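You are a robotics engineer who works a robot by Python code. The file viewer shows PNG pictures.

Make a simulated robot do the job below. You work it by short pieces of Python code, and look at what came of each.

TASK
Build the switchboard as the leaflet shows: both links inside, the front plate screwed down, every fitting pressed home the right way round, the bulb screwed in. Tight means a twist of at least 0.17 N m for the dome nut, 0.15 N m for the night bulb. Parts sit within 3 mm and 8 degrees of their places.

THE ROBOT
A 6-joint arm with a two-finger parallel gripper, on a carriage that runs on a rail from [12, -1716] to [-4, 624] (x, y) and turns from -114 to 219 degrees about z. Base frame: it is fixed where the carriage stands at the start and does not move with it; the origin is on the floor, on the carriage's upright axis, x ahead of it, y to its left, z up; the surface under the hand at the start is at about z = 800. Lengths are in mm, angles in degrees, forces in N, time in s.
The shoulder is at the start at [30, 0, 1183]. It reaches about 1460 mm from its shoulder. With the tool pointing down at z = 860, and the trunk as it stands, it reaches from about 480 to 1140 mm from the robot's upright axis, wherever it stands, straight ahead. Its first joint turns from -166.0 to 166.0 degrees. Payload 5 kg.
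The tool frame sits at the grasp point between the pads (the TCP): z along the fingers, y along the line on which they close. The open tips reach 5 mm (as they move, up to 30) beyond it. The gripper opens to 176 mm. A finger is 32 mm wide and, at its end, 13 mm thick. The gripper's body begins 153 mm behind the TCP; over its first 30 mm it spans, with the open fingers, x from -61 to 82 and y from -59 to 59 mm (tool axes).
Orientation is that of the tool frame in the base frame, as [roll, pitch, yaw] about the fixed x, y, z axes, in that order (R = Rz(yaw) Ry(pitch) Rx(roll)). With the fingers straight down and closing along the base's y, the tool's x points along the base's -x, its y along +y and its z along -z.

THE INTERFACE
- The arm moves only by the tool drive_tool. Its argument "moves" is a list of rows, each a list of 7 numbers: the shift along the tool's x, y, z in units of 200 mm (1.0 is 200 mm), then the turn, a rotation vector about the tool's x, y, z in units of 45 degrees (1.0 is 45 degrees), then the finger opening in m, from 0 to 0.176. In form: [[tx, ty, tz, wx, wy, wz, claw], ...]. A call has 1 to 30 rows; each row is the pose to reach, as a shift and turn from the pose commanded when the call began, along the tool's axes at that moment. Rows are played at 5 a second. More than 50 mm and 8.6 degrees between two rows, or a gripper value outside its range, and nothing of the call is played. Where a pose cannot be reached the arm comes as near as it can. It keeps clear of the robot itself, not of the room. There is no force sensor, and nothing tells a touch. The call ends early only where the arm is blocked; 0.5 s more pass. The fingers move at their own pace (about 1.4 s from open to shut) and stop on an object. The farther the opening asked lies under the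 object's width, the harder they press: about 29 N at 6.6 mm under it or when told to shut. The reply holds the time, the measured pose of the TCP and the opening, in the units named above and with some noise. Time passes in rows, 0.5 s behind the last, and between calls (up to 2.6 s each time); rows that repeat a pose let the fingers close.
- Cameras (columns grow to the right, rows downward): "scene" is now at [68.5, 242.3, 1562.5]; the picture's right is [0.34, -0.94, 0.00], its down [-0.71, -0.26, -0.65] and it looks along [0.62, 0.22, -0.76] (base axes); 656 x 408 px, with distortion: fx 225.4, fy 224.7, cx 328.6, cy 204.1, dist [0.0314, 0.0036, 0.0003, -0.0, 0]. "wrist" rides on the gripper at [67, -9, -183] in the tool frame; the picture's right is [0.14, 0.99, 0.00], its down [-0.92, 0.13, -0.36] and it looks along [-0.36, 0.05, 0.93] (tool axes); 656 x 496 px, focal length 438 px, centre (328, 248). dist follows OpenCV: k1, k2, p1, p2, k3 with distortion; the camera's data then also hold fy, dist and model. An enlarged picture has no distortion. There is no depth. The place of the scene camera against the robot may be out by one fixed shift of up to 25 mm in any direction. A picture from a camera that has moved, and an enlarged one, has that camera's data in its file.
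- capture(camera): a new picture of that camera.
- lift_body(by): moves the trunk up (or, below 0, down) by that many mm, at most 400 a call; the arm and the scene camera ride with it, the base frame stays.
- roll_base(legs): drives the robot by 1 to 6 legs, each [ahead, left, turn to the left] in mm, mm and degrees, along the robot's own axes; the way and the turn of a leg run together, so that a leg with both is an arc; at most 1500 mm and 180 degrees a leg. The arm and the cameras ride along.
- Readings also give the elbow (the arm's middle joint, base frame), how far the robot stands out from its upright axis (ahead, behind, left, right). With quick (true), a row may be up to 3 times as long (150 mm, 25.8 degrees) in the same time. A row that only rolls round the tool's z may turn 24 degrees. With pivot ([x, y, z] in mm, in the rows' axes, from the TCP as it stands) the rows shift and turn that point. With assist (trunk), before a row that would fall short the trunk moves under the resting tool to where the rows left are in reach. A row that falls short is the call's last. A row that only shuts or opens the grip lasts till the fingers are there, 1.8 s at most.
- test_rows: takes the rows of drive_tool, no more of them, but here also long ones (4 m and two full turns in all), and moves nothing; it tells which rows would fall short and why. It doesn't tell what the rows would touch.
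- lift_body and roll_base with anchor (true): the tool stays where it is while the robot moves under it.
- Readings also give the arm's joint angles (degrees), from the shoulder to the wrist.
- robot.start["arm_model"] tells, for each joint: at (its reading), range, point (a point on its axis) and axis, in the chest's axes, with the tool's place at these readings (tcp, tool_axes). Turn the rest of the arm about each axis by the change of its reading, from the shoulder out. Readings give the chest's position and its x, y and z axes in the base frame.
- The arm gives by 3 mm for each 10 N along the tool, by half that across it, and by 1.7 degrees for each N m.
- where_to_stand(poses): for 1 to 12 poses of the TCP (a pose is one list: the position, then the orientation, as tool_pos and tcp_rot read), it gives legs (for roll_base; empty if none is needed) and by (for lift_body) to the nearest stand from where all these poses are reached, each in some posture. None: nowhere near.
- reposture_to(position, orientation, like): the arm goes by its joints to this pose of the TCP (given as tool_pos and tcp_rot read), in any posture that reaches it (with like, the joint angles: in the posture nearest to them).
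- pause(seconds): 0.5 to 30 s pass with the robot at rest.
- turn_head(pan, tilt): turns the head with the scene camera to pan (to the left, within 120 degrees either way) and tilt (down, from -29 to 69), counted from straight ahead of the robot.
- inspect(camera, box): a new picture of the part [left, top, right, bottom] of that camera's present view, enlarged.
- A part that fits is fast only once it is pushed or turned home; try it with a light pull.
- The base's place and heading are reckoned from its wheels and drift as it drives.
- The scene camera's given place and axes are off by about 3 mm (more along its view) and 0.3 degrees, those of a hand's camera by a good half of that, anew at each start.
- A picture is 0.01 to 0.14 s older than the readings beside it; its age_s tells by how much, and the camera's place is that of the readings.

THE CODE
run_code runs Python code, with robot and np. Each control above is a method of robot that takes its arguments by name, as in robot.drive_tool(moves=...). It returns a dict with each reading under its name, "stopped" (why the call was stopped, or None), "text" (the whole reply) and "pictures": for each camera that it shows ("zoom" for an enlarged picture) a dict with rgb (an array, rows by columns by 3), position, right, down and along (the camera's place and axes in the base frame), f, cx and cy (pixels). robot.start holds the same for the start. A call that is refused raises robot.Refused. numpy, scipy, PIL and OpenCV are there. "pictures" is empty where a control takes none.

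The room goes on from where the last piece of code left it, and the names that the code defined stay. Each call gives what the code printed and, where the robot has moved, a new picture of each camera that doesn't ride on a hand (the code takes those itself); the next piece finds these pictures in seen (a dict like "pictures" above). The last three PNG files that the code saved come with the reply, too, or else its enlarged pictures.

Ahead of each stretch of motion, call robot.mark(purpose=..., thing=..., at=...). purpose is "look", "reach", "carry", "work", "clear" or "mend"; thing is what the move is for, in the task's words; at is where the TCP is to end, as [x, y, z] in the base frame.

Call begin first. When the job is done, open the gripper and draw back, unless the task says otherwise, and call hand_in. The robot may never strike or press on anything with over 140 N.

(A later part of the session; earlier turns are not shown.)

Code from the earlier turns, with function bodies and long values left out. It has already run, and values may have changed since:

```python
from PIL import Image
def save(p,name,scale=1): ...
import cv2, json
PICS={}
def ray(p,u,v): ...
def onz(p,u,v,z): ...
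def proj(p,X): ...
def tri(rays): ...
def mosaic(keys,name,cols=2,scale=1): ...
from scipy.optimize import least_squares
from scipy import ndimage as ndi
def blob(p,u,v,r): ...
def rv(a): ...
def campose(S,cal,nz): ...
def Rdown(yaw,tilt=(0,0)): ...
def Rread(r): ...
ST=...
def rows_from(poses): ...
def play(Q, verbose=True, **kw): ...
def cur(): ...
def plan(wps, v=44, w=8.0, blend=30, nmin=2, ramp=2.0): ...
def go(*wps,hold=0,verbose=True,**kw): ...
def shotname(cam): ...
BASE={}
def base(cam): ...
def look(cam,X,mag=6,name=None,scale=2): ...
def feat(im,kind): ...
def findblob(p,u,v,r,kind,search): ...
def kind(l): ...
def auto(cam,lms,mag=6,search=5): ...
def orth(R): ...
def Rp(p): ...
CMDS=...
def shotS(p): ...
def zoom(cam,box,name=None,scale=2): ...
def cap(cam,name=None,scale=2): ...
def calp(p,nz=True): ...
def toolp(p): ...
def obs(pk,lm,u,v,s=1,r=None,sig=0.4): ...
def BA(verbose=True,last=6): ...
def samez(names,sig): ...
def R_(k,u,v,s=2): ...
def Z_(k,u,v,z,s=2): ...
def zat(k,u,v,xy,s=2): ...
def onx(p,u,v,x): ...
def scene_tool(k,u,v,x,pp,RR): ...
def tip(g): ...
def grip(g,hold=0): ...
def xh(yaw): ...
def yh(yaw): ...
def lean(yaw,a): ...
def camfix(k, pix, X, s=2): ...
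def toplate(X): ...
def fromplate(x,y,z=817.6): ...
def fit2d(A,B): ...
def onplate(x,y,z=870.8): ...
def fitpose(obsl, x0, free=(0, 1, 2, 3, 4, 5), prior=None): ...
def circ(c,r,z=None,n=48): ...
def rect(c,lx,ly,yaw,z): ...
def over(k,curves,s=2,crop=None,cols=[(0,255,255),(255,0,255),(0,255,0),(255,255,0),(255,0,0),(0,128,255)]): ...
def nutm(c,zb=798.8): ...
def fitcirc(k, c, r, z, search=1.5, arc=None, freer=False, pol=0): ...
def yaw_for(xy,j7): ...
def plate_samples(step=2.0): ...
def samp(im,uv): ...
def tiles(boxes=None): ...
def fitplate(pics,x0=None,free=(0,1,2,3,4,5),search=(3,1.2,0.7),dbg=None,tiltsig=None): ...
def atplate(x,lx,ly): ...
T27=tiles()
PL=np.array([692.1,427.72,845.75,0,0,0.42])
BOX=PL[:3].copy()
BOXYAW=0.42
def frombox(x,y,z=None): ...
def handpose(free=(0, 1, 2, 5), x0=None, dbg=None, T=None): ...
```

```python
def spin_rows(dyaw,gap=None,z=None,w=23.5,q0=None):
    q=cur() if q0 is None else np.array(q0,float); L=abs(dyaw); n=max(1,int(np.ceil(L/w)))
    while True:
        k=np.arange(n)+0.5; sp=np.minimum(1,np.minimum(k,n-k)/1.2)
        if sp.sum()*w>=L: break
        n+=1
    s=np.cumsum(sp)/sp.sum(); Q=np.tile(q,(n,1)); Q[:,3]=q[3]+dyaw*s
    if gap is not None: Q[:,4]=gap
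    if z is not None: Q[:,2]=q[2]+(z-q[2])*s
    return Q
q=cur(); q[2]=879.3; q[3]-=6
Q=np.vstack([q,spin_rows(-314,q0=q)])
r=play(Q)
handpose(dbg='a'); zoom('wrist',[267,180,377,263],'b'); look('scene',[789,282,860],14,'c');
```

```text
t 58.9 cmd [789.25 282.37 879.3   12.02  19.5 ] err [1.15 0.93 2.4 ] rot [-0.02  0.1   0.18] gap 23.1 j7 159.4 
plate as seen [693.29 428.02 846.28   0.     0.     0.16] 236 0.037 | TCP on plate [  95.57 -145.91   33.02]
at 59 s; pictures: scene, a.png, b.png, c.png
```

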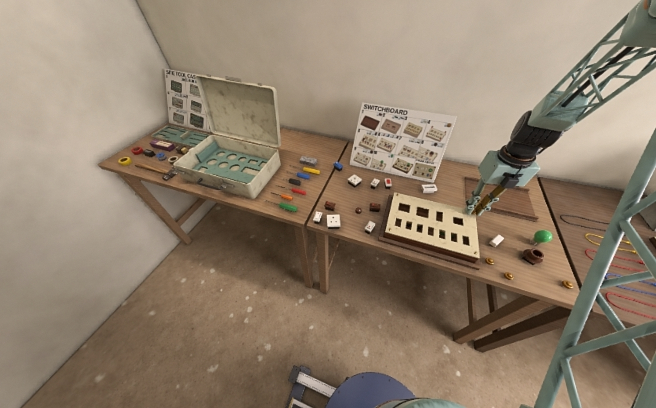

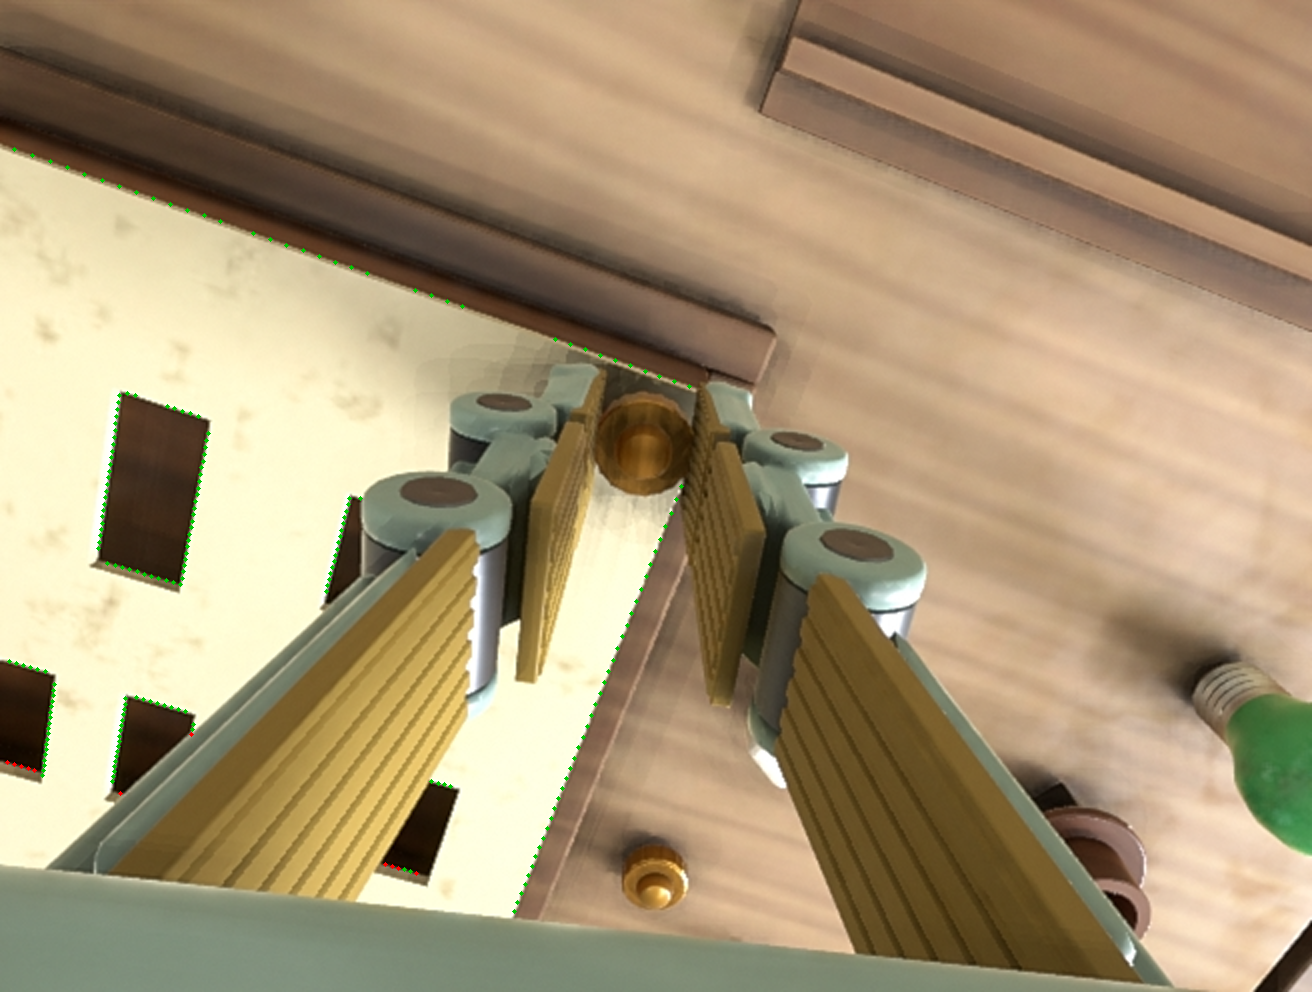

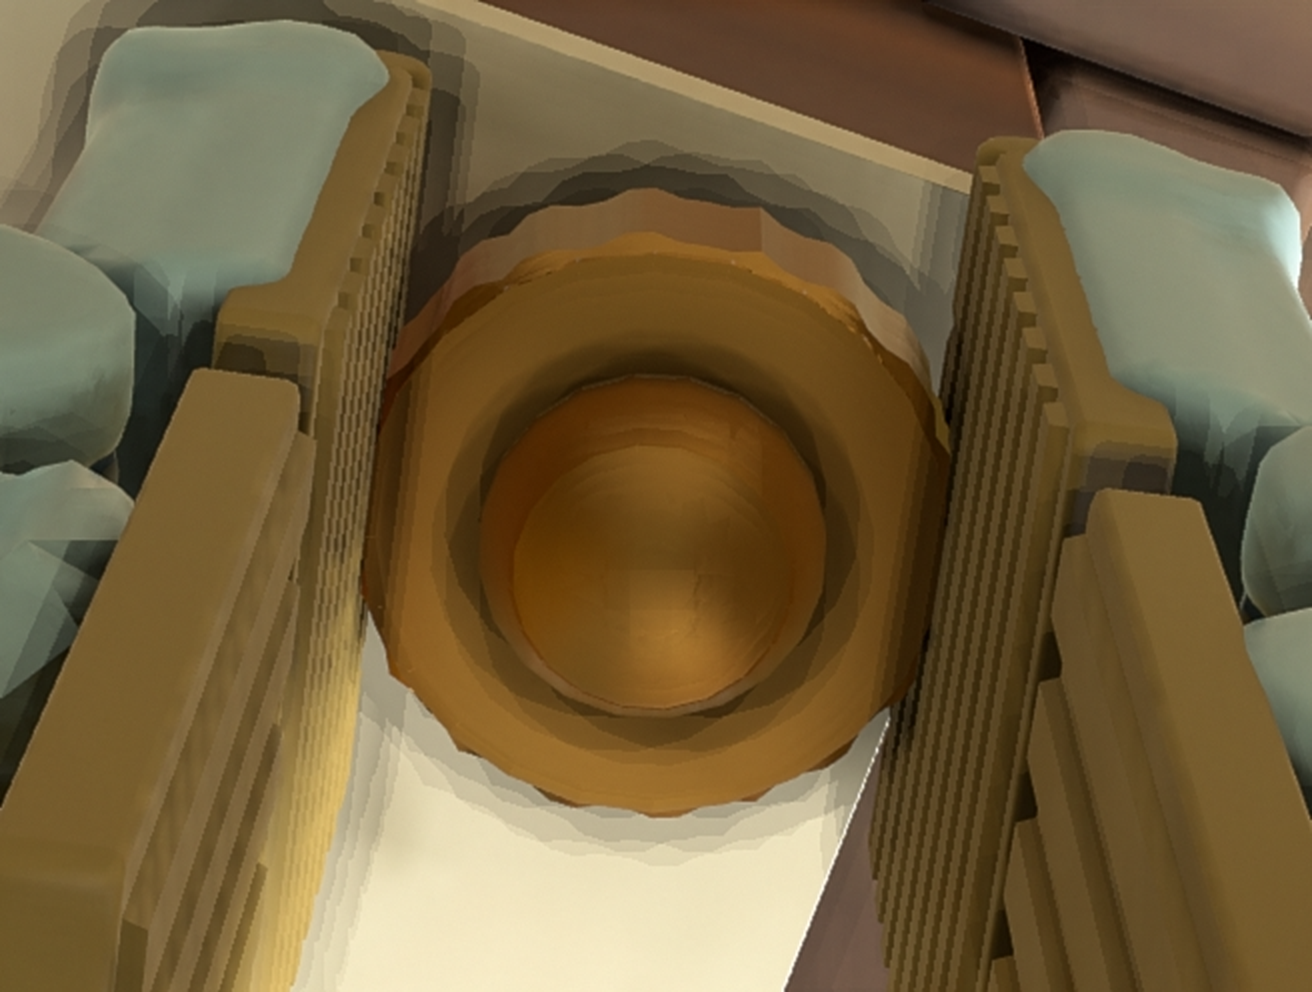

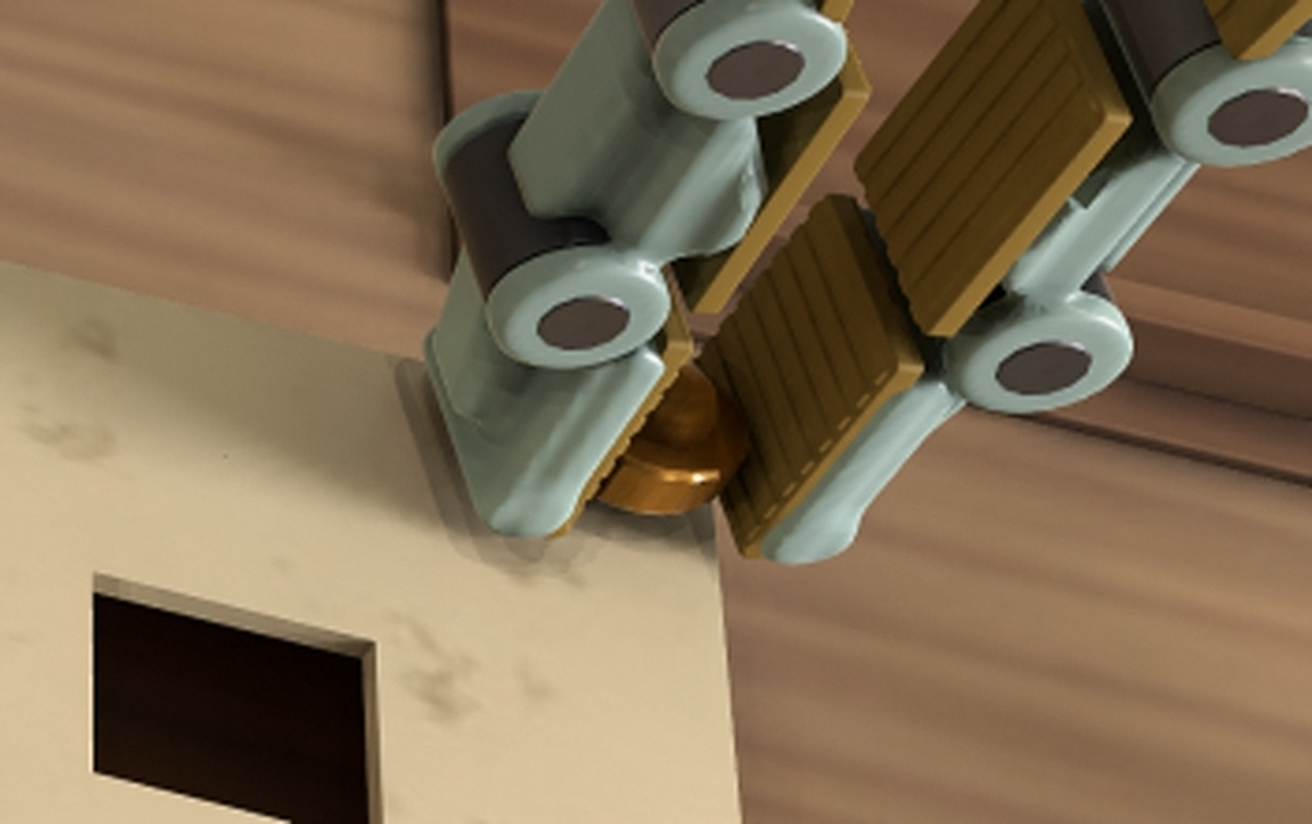

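```python
def spin14(dyaw,z=None,q0=None):
    q=cur() if q0 is None else np.array(q0,float); L=abs(dyaw)
    n=max(2,int(np.ceil(L/23.9+0.6))); sp=np.ones(n); sp[[0,-1]]=0.7
    s=np.cumsum(sp)/sp.sum(); Q=np.tile(q,(n,1)); Q[:,3]=q[3]+dyaw*s
    if z is not None: Q[:,2]=q[2]+(z-q[2])*s
    return Q
def stroke(back,fwd,z0,z1,gopen=33,gshut=19.5):
    q=cur(); q[4]=gopen; A=spin14(back,z0,q); q2=A[-1].copy(); q2[4]=gshut; B=spin14(-fwd,z1,q2)
    return play(np.vstack([q,A,q2,B]))
try:
    stroke(320,320,879.0,877.2)
    handpose(); zoom('wrist',[267,180,377,263],'b'); look('scene',[789,282,860],14,'c');
except robot.Refused as e: print('refused',e)
```

```text
t 68.1 cmd [789.25 282.37 877.2   12.02  19.5 ] err [0.85 0.33 2.5 ] rot [ 0.08  0.12 -0.32] gap 23.1 j7 159.8 
plate as seen [691.84 427.27 845.34   0.     0.     0.56] 222 0.021 | TCP on plate [  95.98 -145.85   31.86]
at 68 s; pictures: scene, b.png, c.png
```

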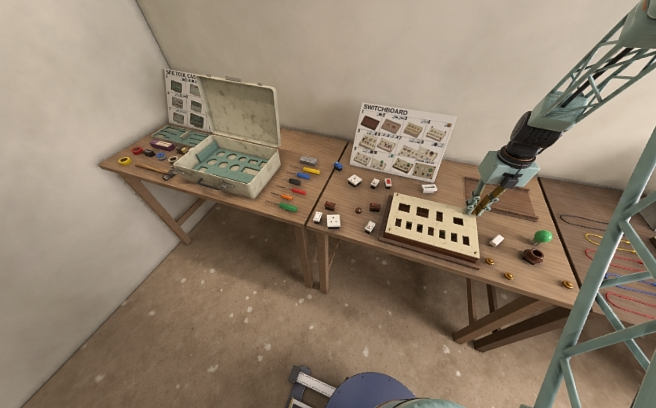

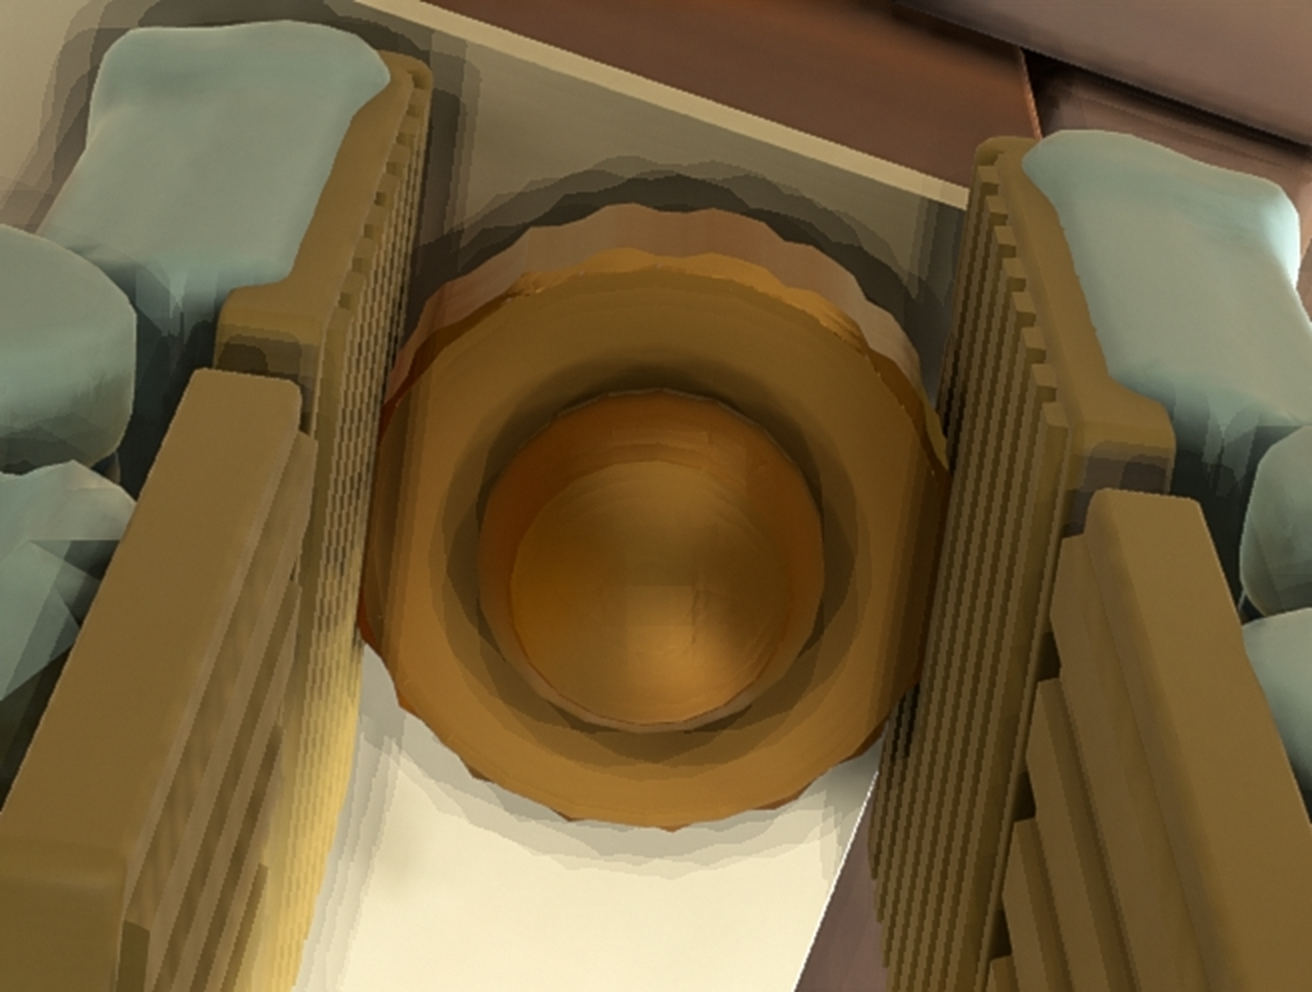

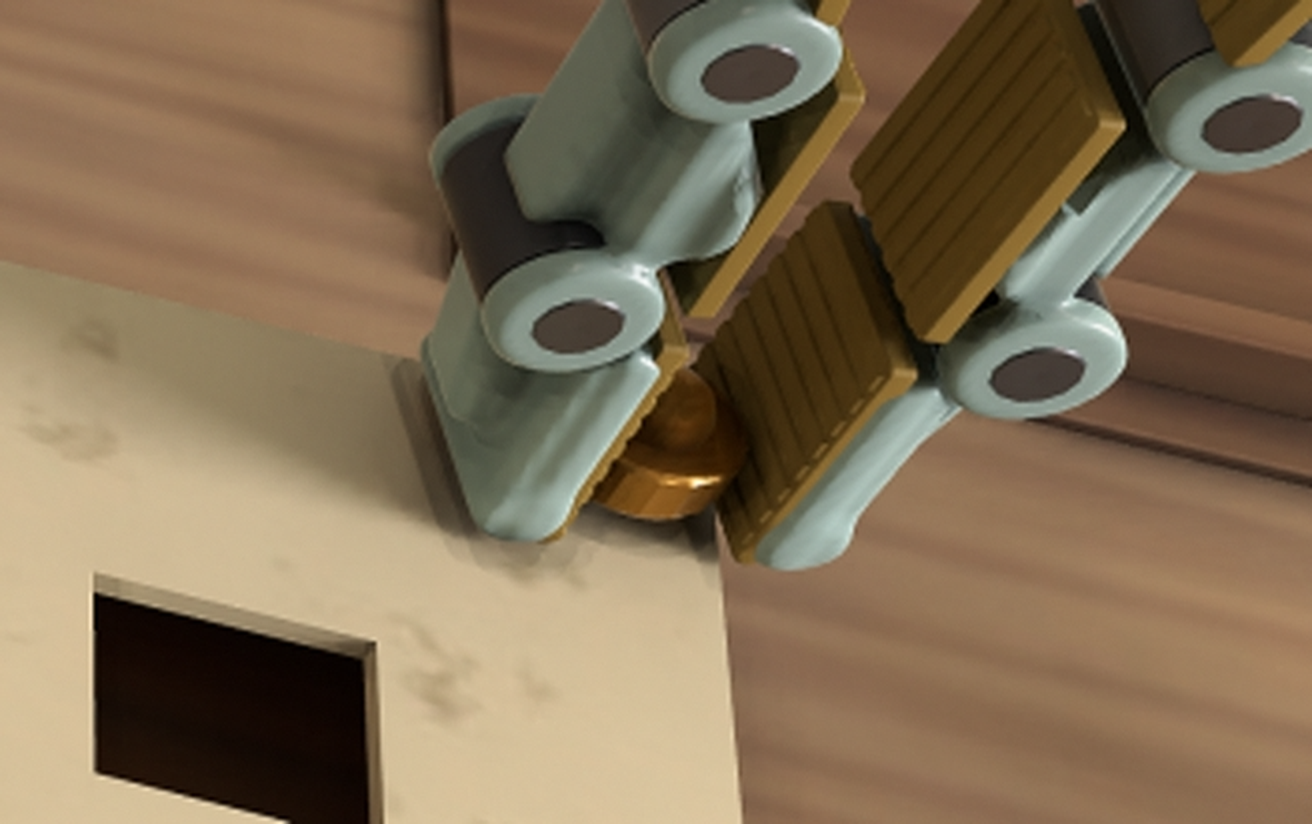

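```python
PICS['S30a']=look('scene',[789,282,855],20)
fs=fitplate([look('scene',BOX,5.5)],x0=[692.6,427.8,846.75,0,0,0.42],free=(0,1,2,5))[0]; print(fs); cs=atplate(fs,96,-146)
ims=[]
for k in ('S28a','S30a'):
    for h in ((5,6) if k=='S28a' else (1,2,3)):
        ims.append(over(k,[circ(cs,12.2,cs[2]+h+0.6),circ(cs,11.1,cs[2]+h+10)],2.2*PICS['S28a']['f']/PICS[k]['f'],(cs+[0,0,7],436,436)))
PICS['N0d']=zoom('wrist',[267,180,377,263])
x=ST['fit']; cw=atplate(x,96,-146)
for h in (1,2,3): print(h,fitcirc('N0d',cw,6.95,cw[2]+h+10,freer=True),cw)
print(fitcirc('N0g',[796.55,181.2],6.95,808.8,freer=True))
mosaic(ims,'a',3)
```

```text
[692.6  427.7  846.79   0.     0.     0.4 ]
1 (array([787.82, 281.97, 856.34]), np.float64(7.149999999999998), 5.030220614404399) [789.27 282.22 845.34]
2 (array([787.77, 281.92, 857.34]), np.float64(7.149999999999998), 6.3501181232440205) [789.27 282.22 845.34]
3 (array([788.07, 282.02, 858.34]), np.float64(7.099999999999998), 6.39068042768382) [789.27 282.22 845.34]
(array([796.5, 181.8, 808.8]), np.float64(7.049999999999998), 12.535769757784896)
at 68 s; pictures: a.png
```

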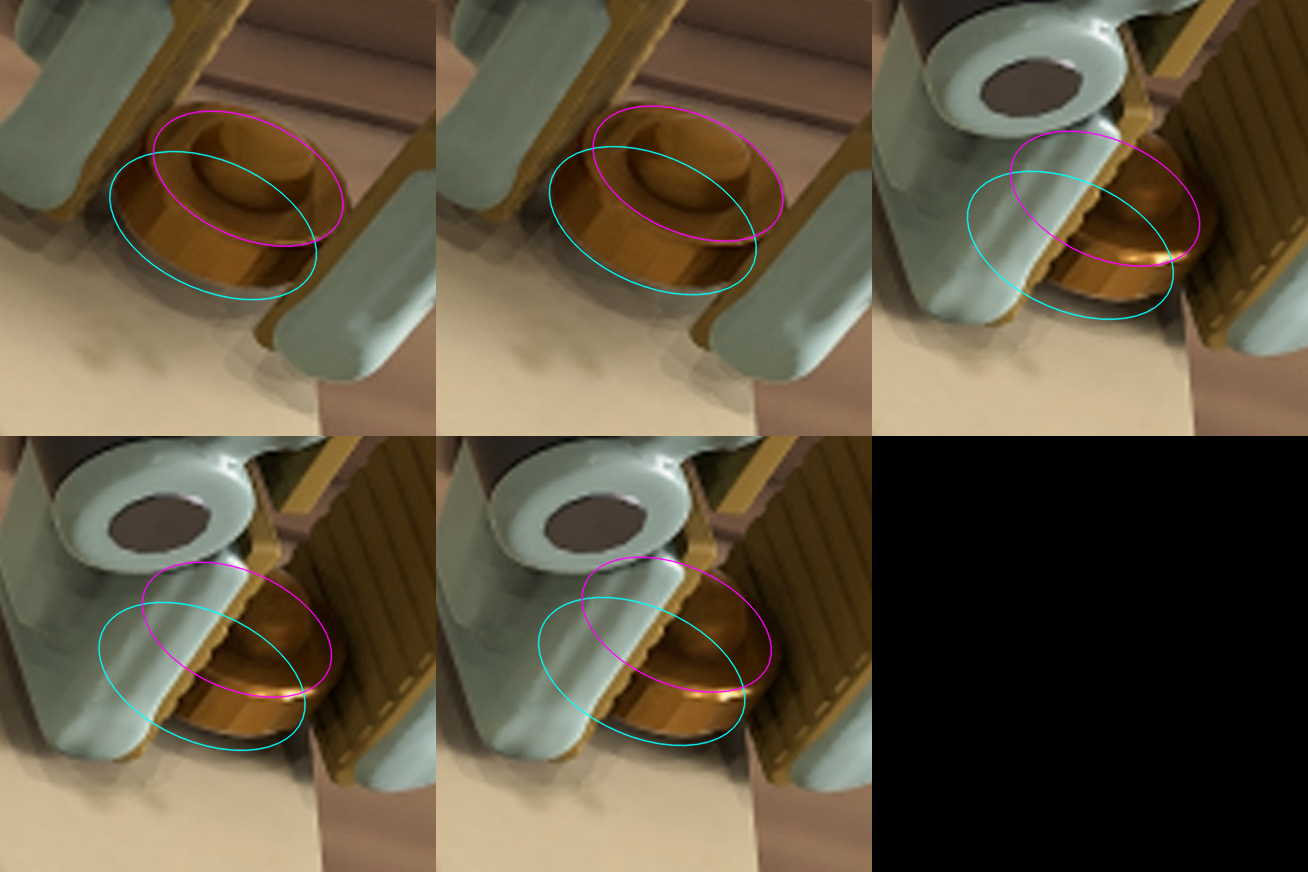

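```python
stroke(320,320,877.8,876.5)
handpose(); zoom('wrist',[267,180,377,263],'b'); look('scene',[789,282,860],14,'c');
```

```text
t 77.2 cmd [789.25 282.37 876.5   12.02  19.5 ] err [0.85 0.13 2.  ] rot [ 0.1   0.02 -0.22] gap 23.1 j7 159.8 
plate as seen [692.5  427.26 846.59   0.     0.     0.57] 228 0.034 | TCP on plate [  95.29 -145.85   29.91]
at 77 s; pictures: scene, b.png, c.png
```

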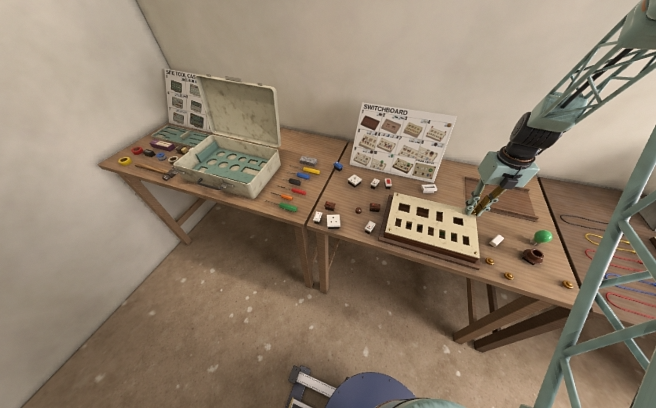

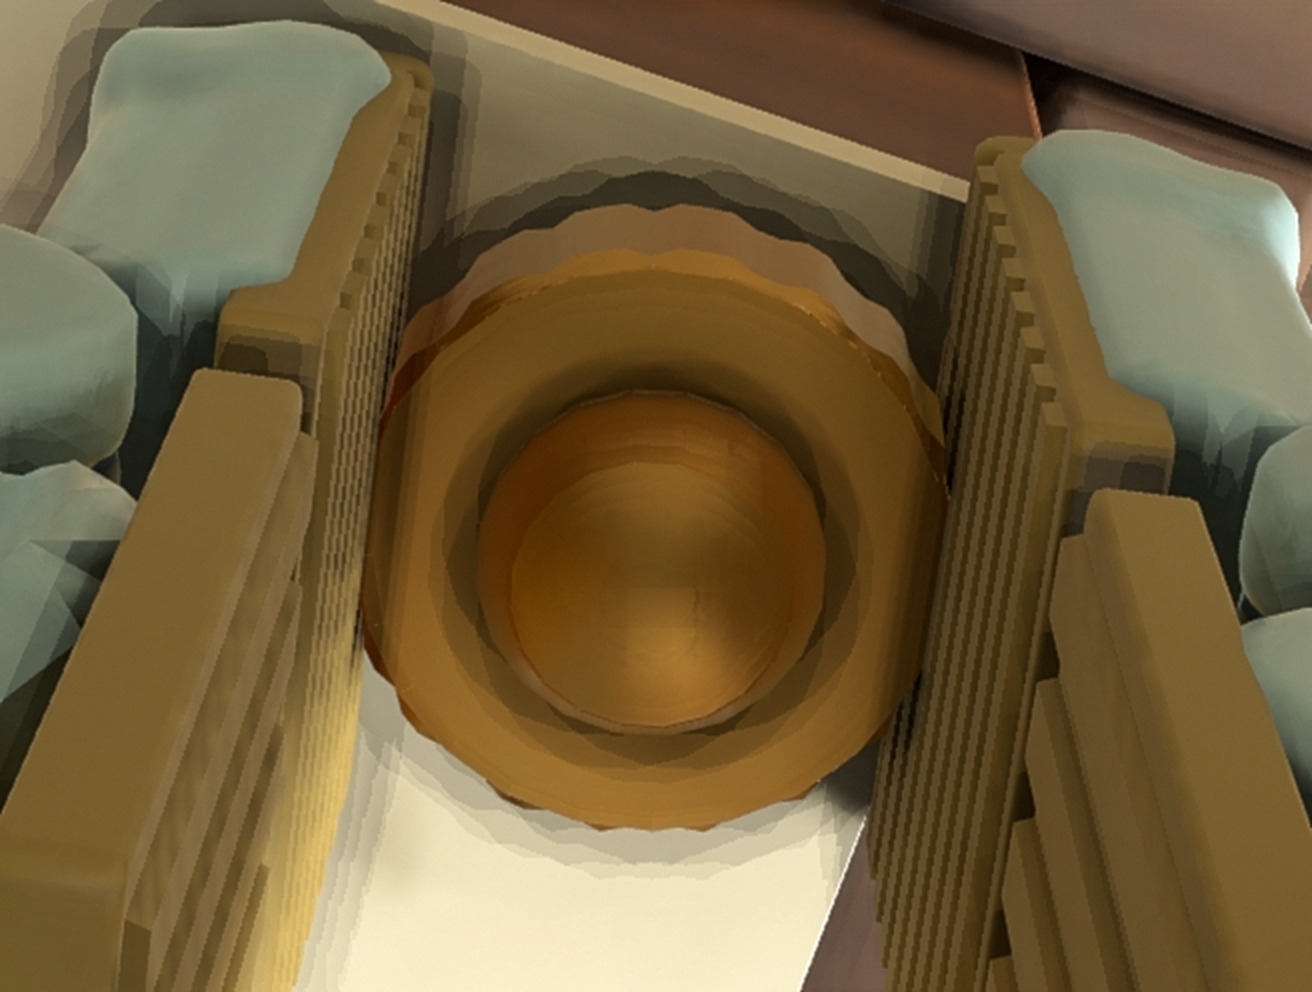

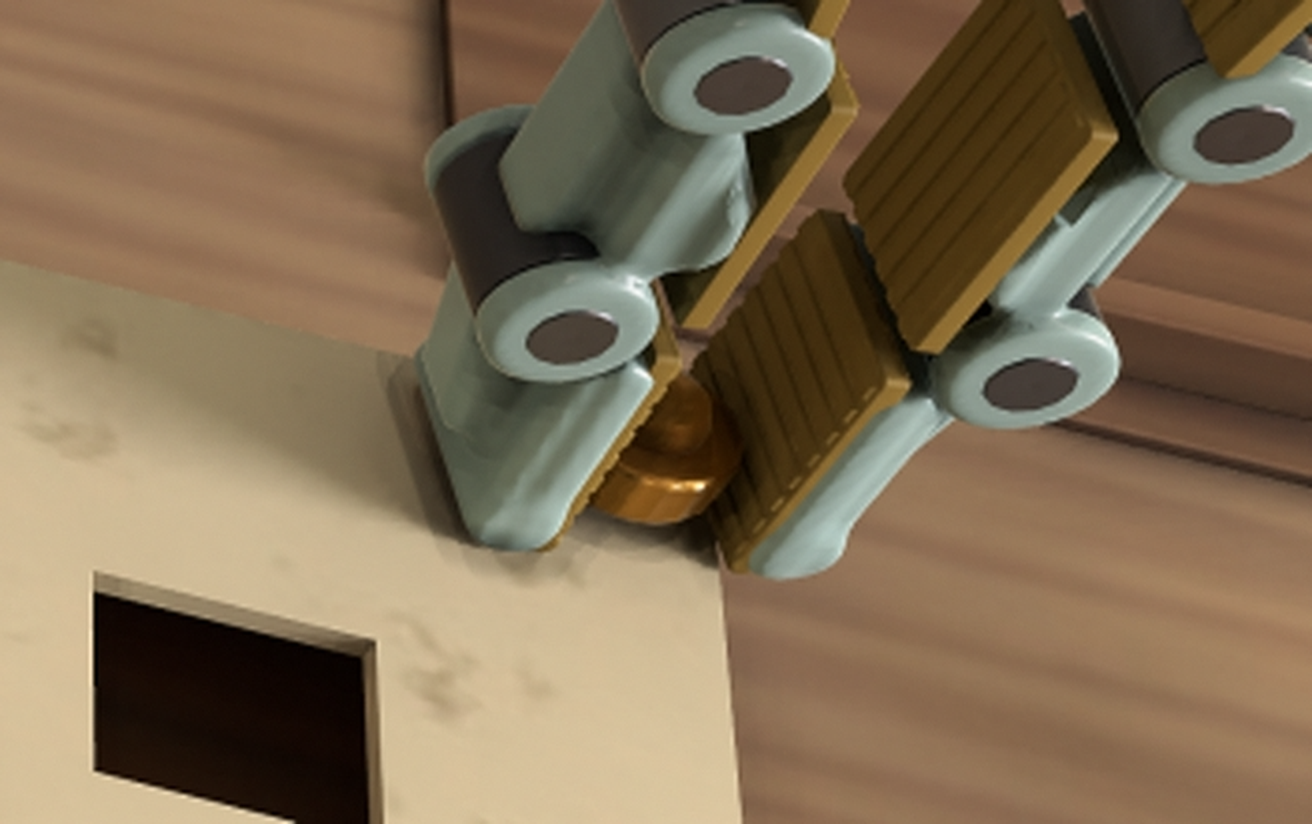

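```python
stroke(320,320,878.2,877.0)
handpose(); zoom('wrist',[267,180,377,263],'b'); look('scene',[789,282,860],14,'c');
```

```text
t 86.5 cmd [789.25 282.37 877.    12.02  19.5 ] err [ 0.85 -0.37  1.5 ] rot [0.1  0.02 0.08] gap 23.1 j7 159.3 
plate as seen [693.04 428.16 846.96   0.     0.     0.27] 220 0.024 | TCP on plate [  95.52 -146.24   30.04]
at 86 s; pictures: scene, b.png, c.png
```

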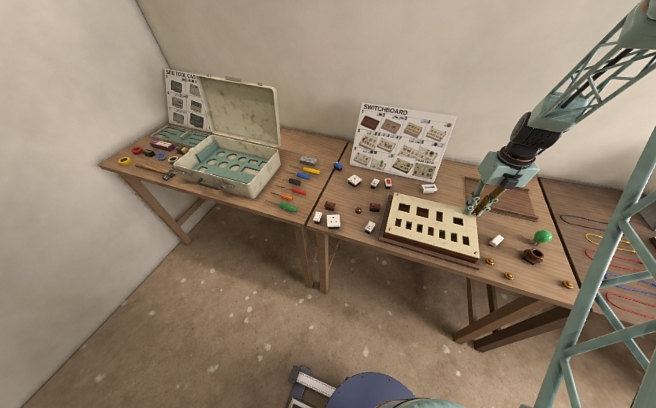

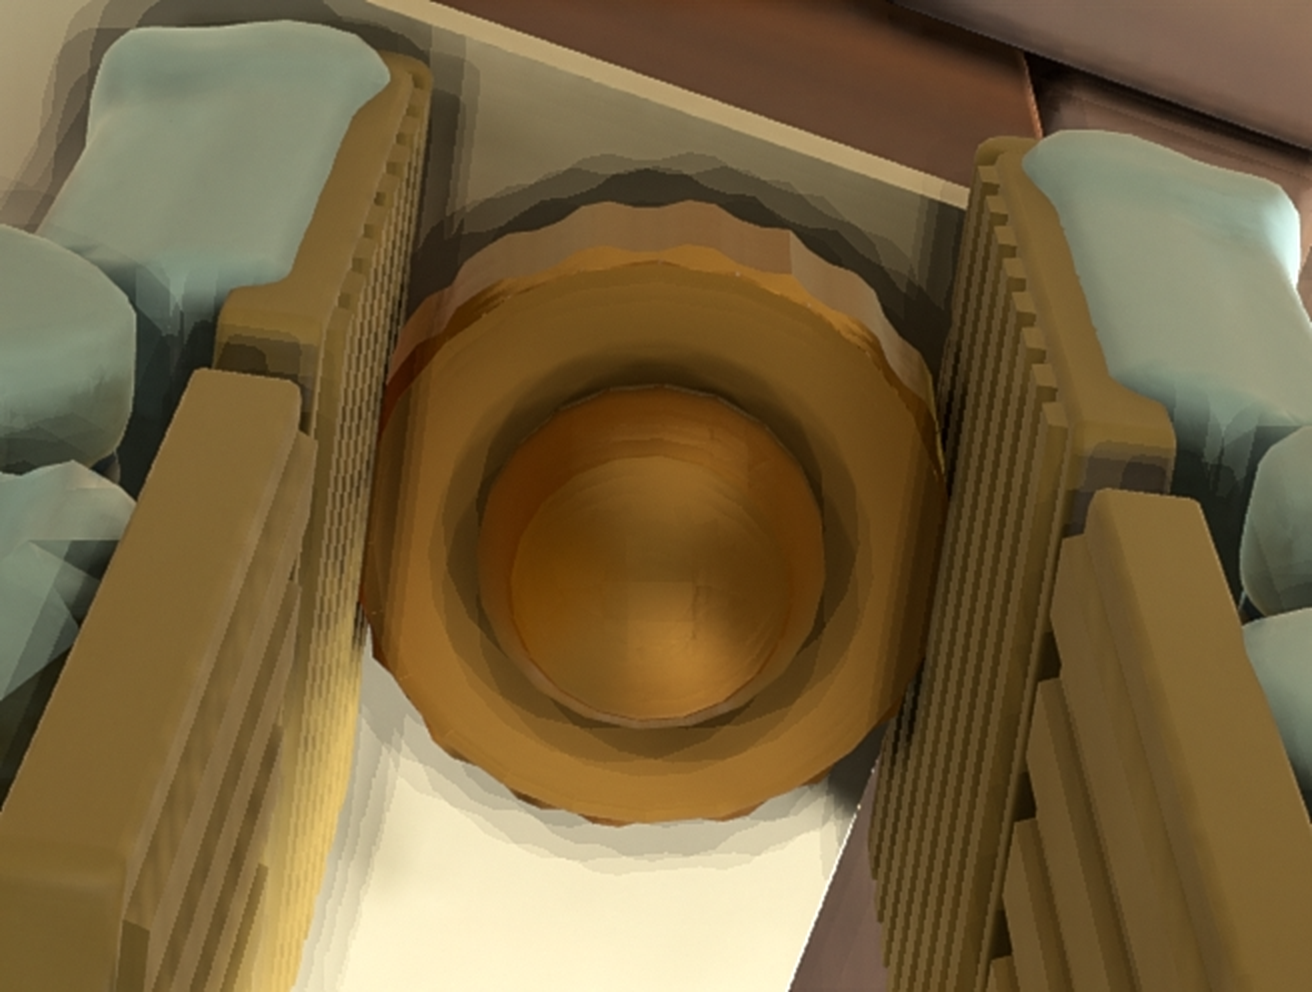

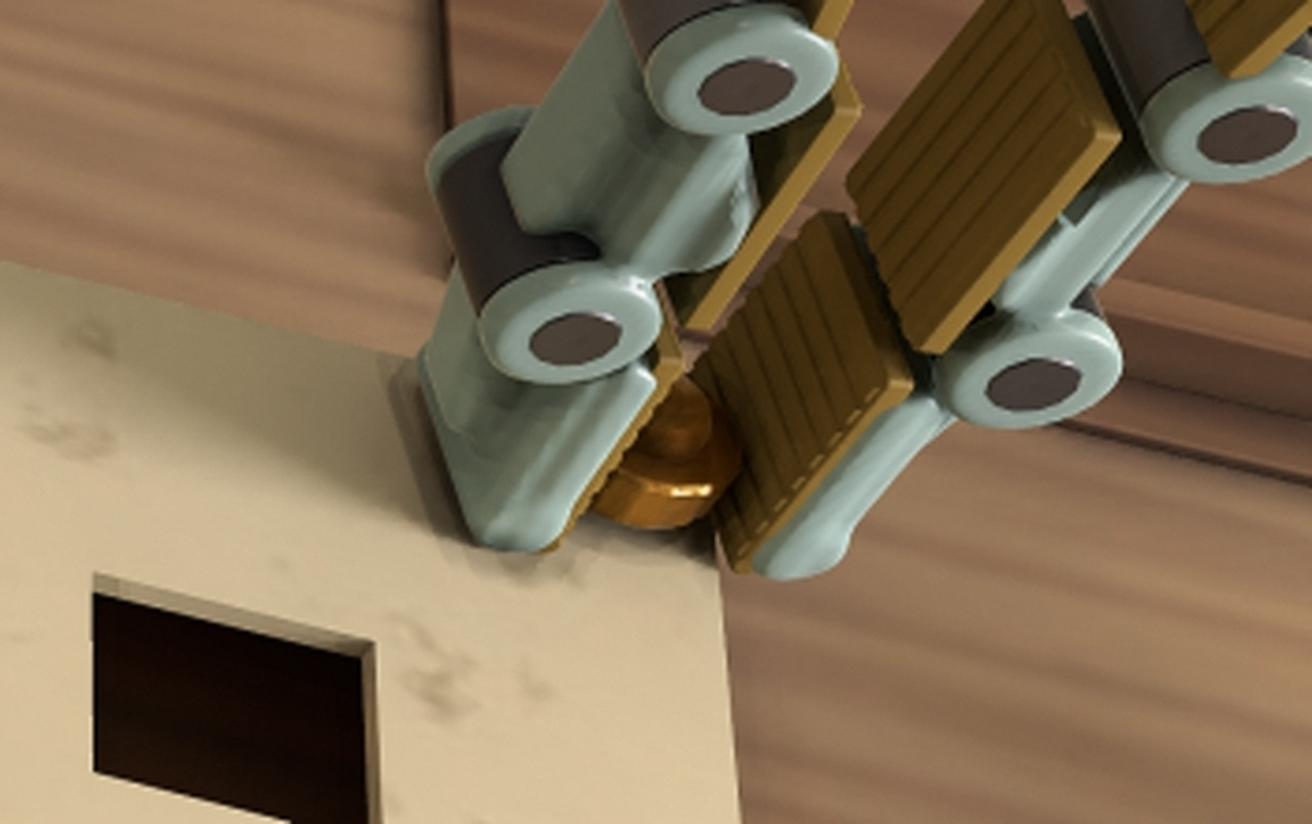

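```python
stroke(320,320,877.8,877.0)
handpose(); zoom('wrist',[267,180,377,263],'b'); look('scene',[789,282,860],14,'c');
```

```text
t 96.0 cmd [789.25 282.37 877.    12.02  19.5 ] err [ 0.45 -0.37  1.5 ] rot [ 0.1   0.02 -0.02] gap 24.8 j7 159.3 
plate as seen [693.23 428.11 846.71   0.     0.     0.34] 225 0.021 | TCP on plate [  95.16 -146.31   30.29]
at 96 s; pictures: scene, b.png, c.png
```

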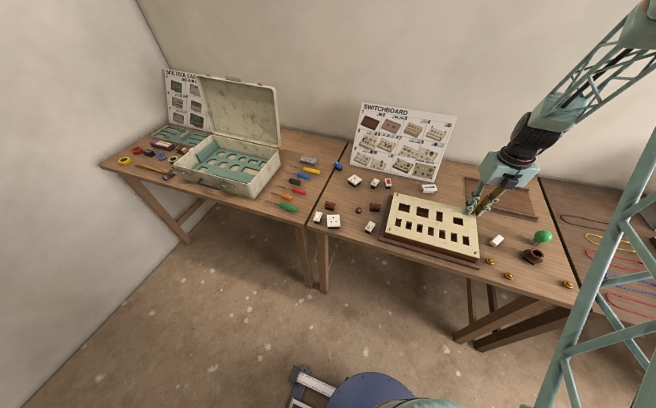

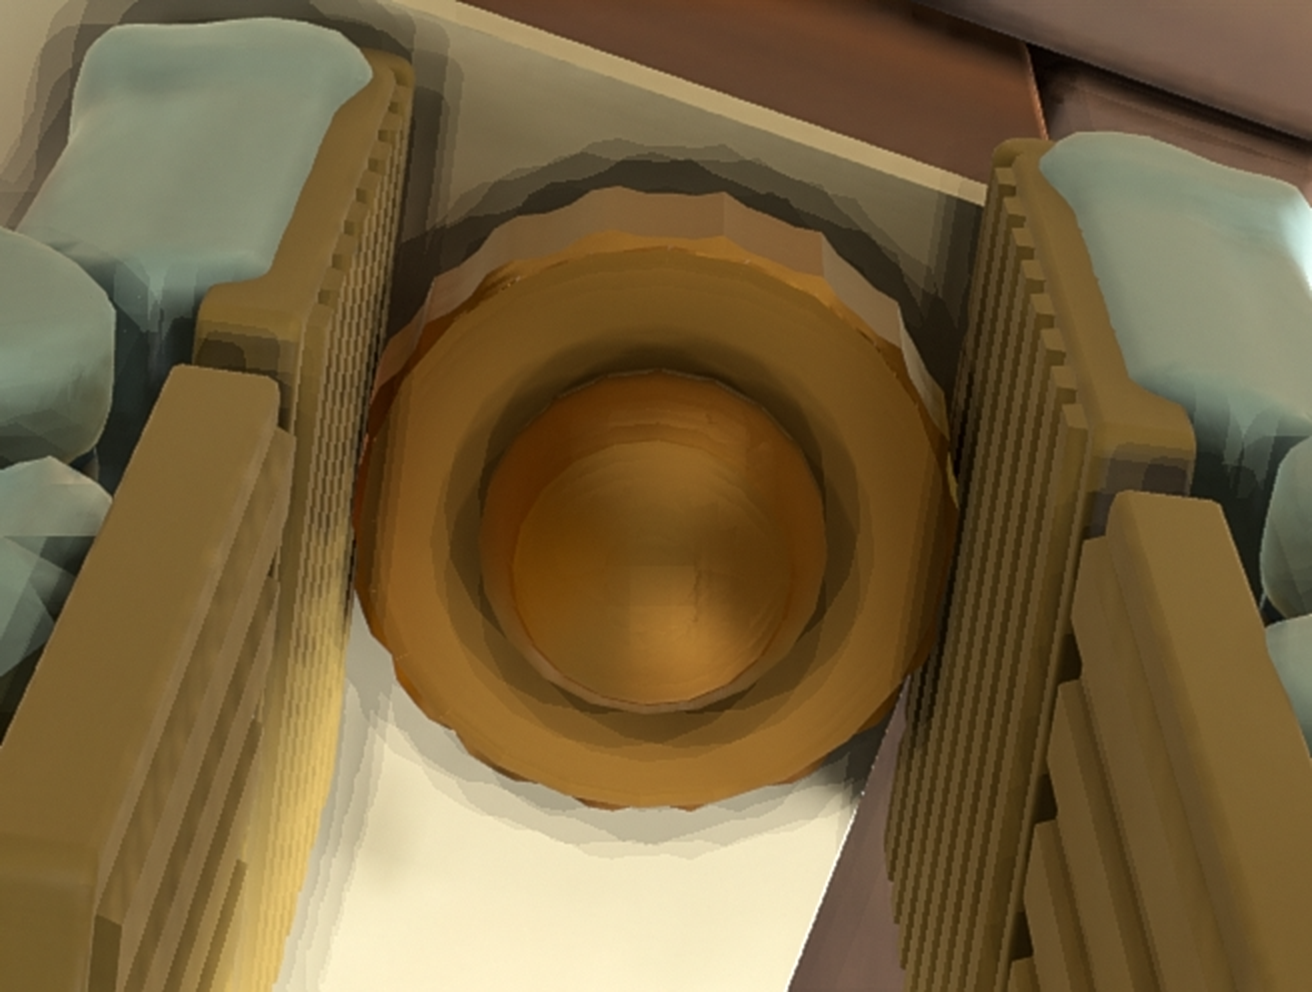

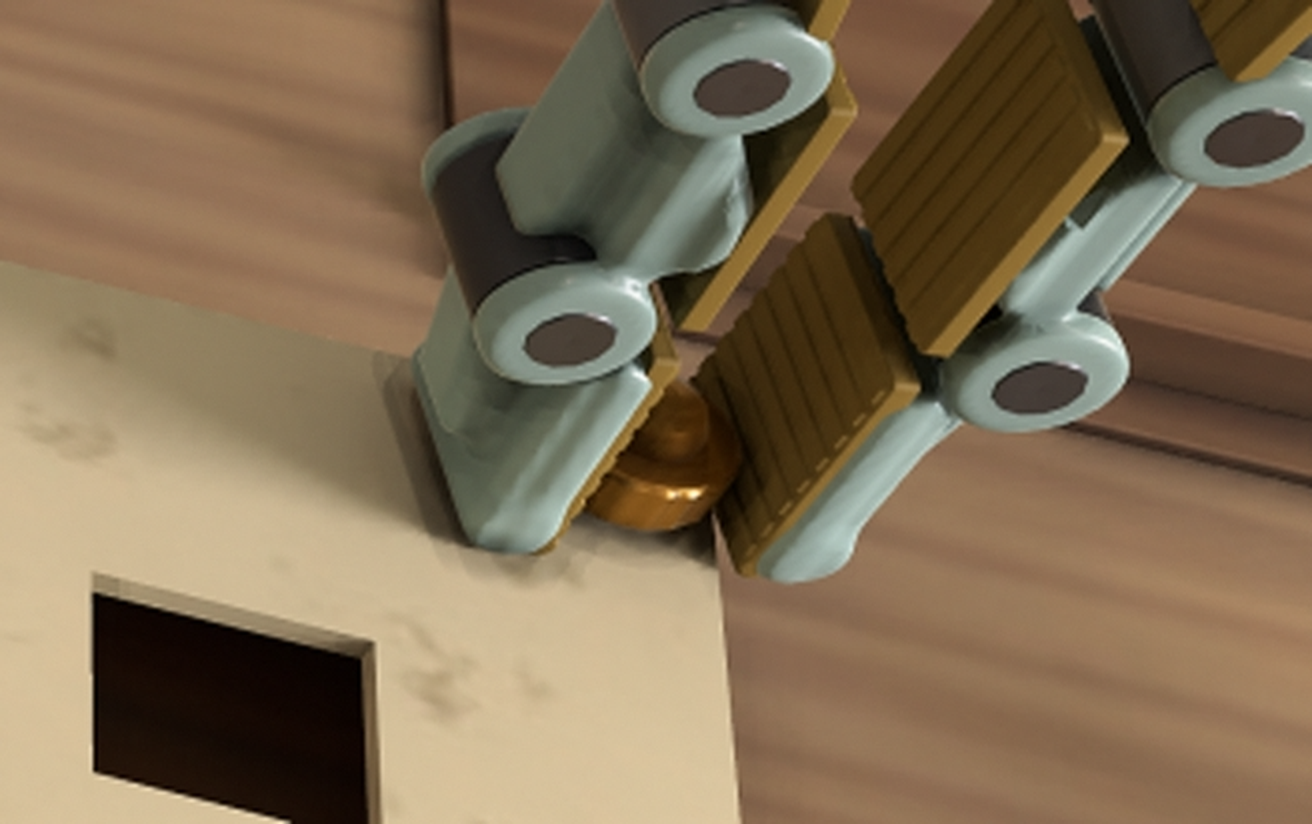

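```python
PICS['N0e']=zoom('wrist',[267,180,377,263])
stroke(56,56,877.3,877.2,gshut=14)
handpose(); PICS['N0f']=zoom('wrist',[267,180,377,263]); mosaic(['N0e','N0f'],'a'); look('scene',[789,282,860],14,'c');
```

```text
t 99.3 cmd [789.25 282.37 877.2   12.02  14.  ] err [0.35 0.03 1.3 ] rot [0.13 0.34 0.38] gap 23.1 j7 159.1 
plate as seen [693.89 428.53 846.42   0.     0.     0.23] 228 0.037 | TCP on plate [  94.78 -146.54   30.78]
at 100 s; pictures: scene, a.png, c.png
```

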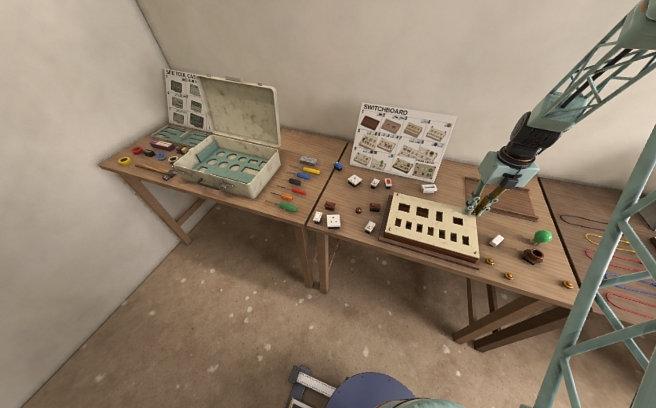

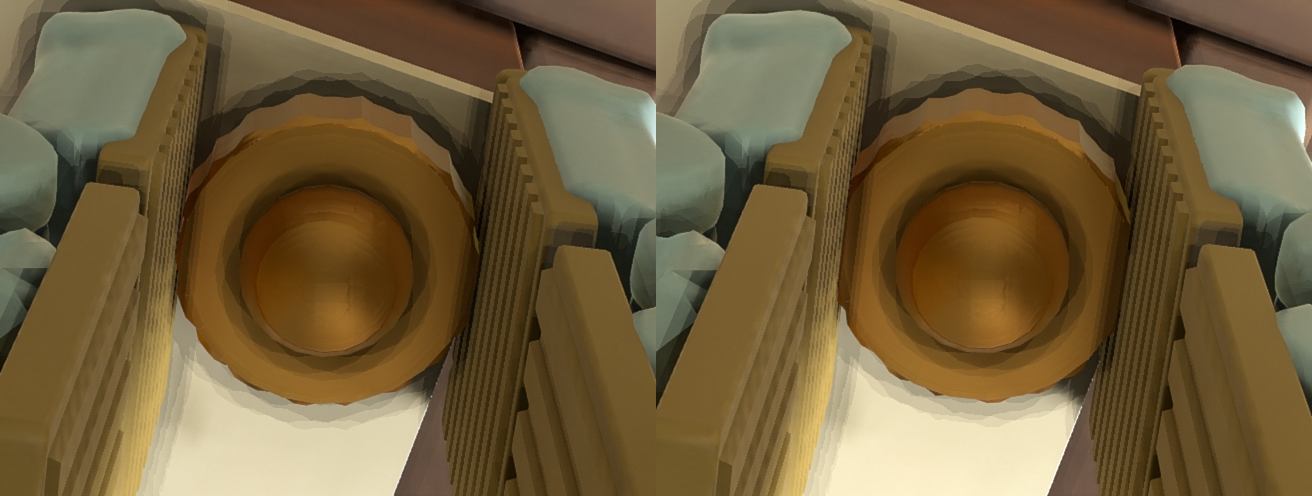

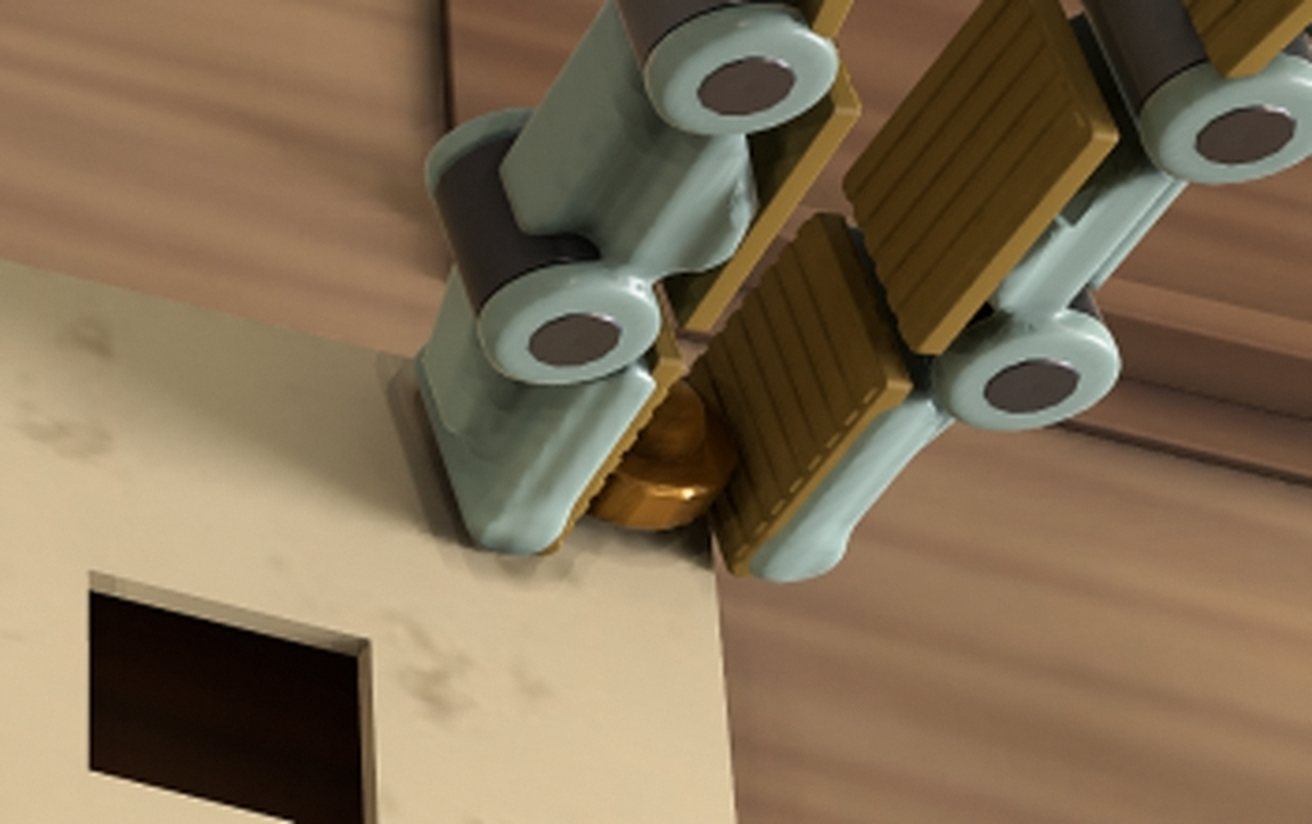

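```python
def unwrap(k,c,z,r0,r1,n=1312,m=160):
    p=PICS[k] if isinstance(k,str) else k; q=calp(p); a=np.radians(np.linspace(-180,180,n,endpoint=False)); rr=np.linspace(r0,r1,m)
    A,Rr=np.meshgrid(a,rr); X=np.stack([c[0]+Rr.ravel()*np.cos(A.ravel()),c[1]+Rr.ravel()*np.sin(A.ravel()),np.full(A.size,z)],1)
    uv=proj(q,X).reshape(m,n,2); im=samp(np.asarray(p['rgb']).astype(np.float32),uv)
    im=np.clip(im*1.6,0,255).astype(np.uint8)
    for d in range(0,360,15): cv2.line(im,(int(d/360*n),0),(int(d/360*n),6 if d%45 else 14),(0,255,255),1)
    return im
ims=[]
for k,uv in (('N0e',(327,265)),('N0f',(327,262))):
    z=856.6; c=Z_(k,*uv,z,1); print(c)
    ims.append(unwrap(k,c,z,5.5,15.5,m=240))
mosaic(ims,'a',1); save(PICS['N0f'],'b.png',2)
```

```text
[789.15 282.28 856.6 ]
[789.33 282.35 856.6 ]
at 100 s; pictures: a.png, b.png
```

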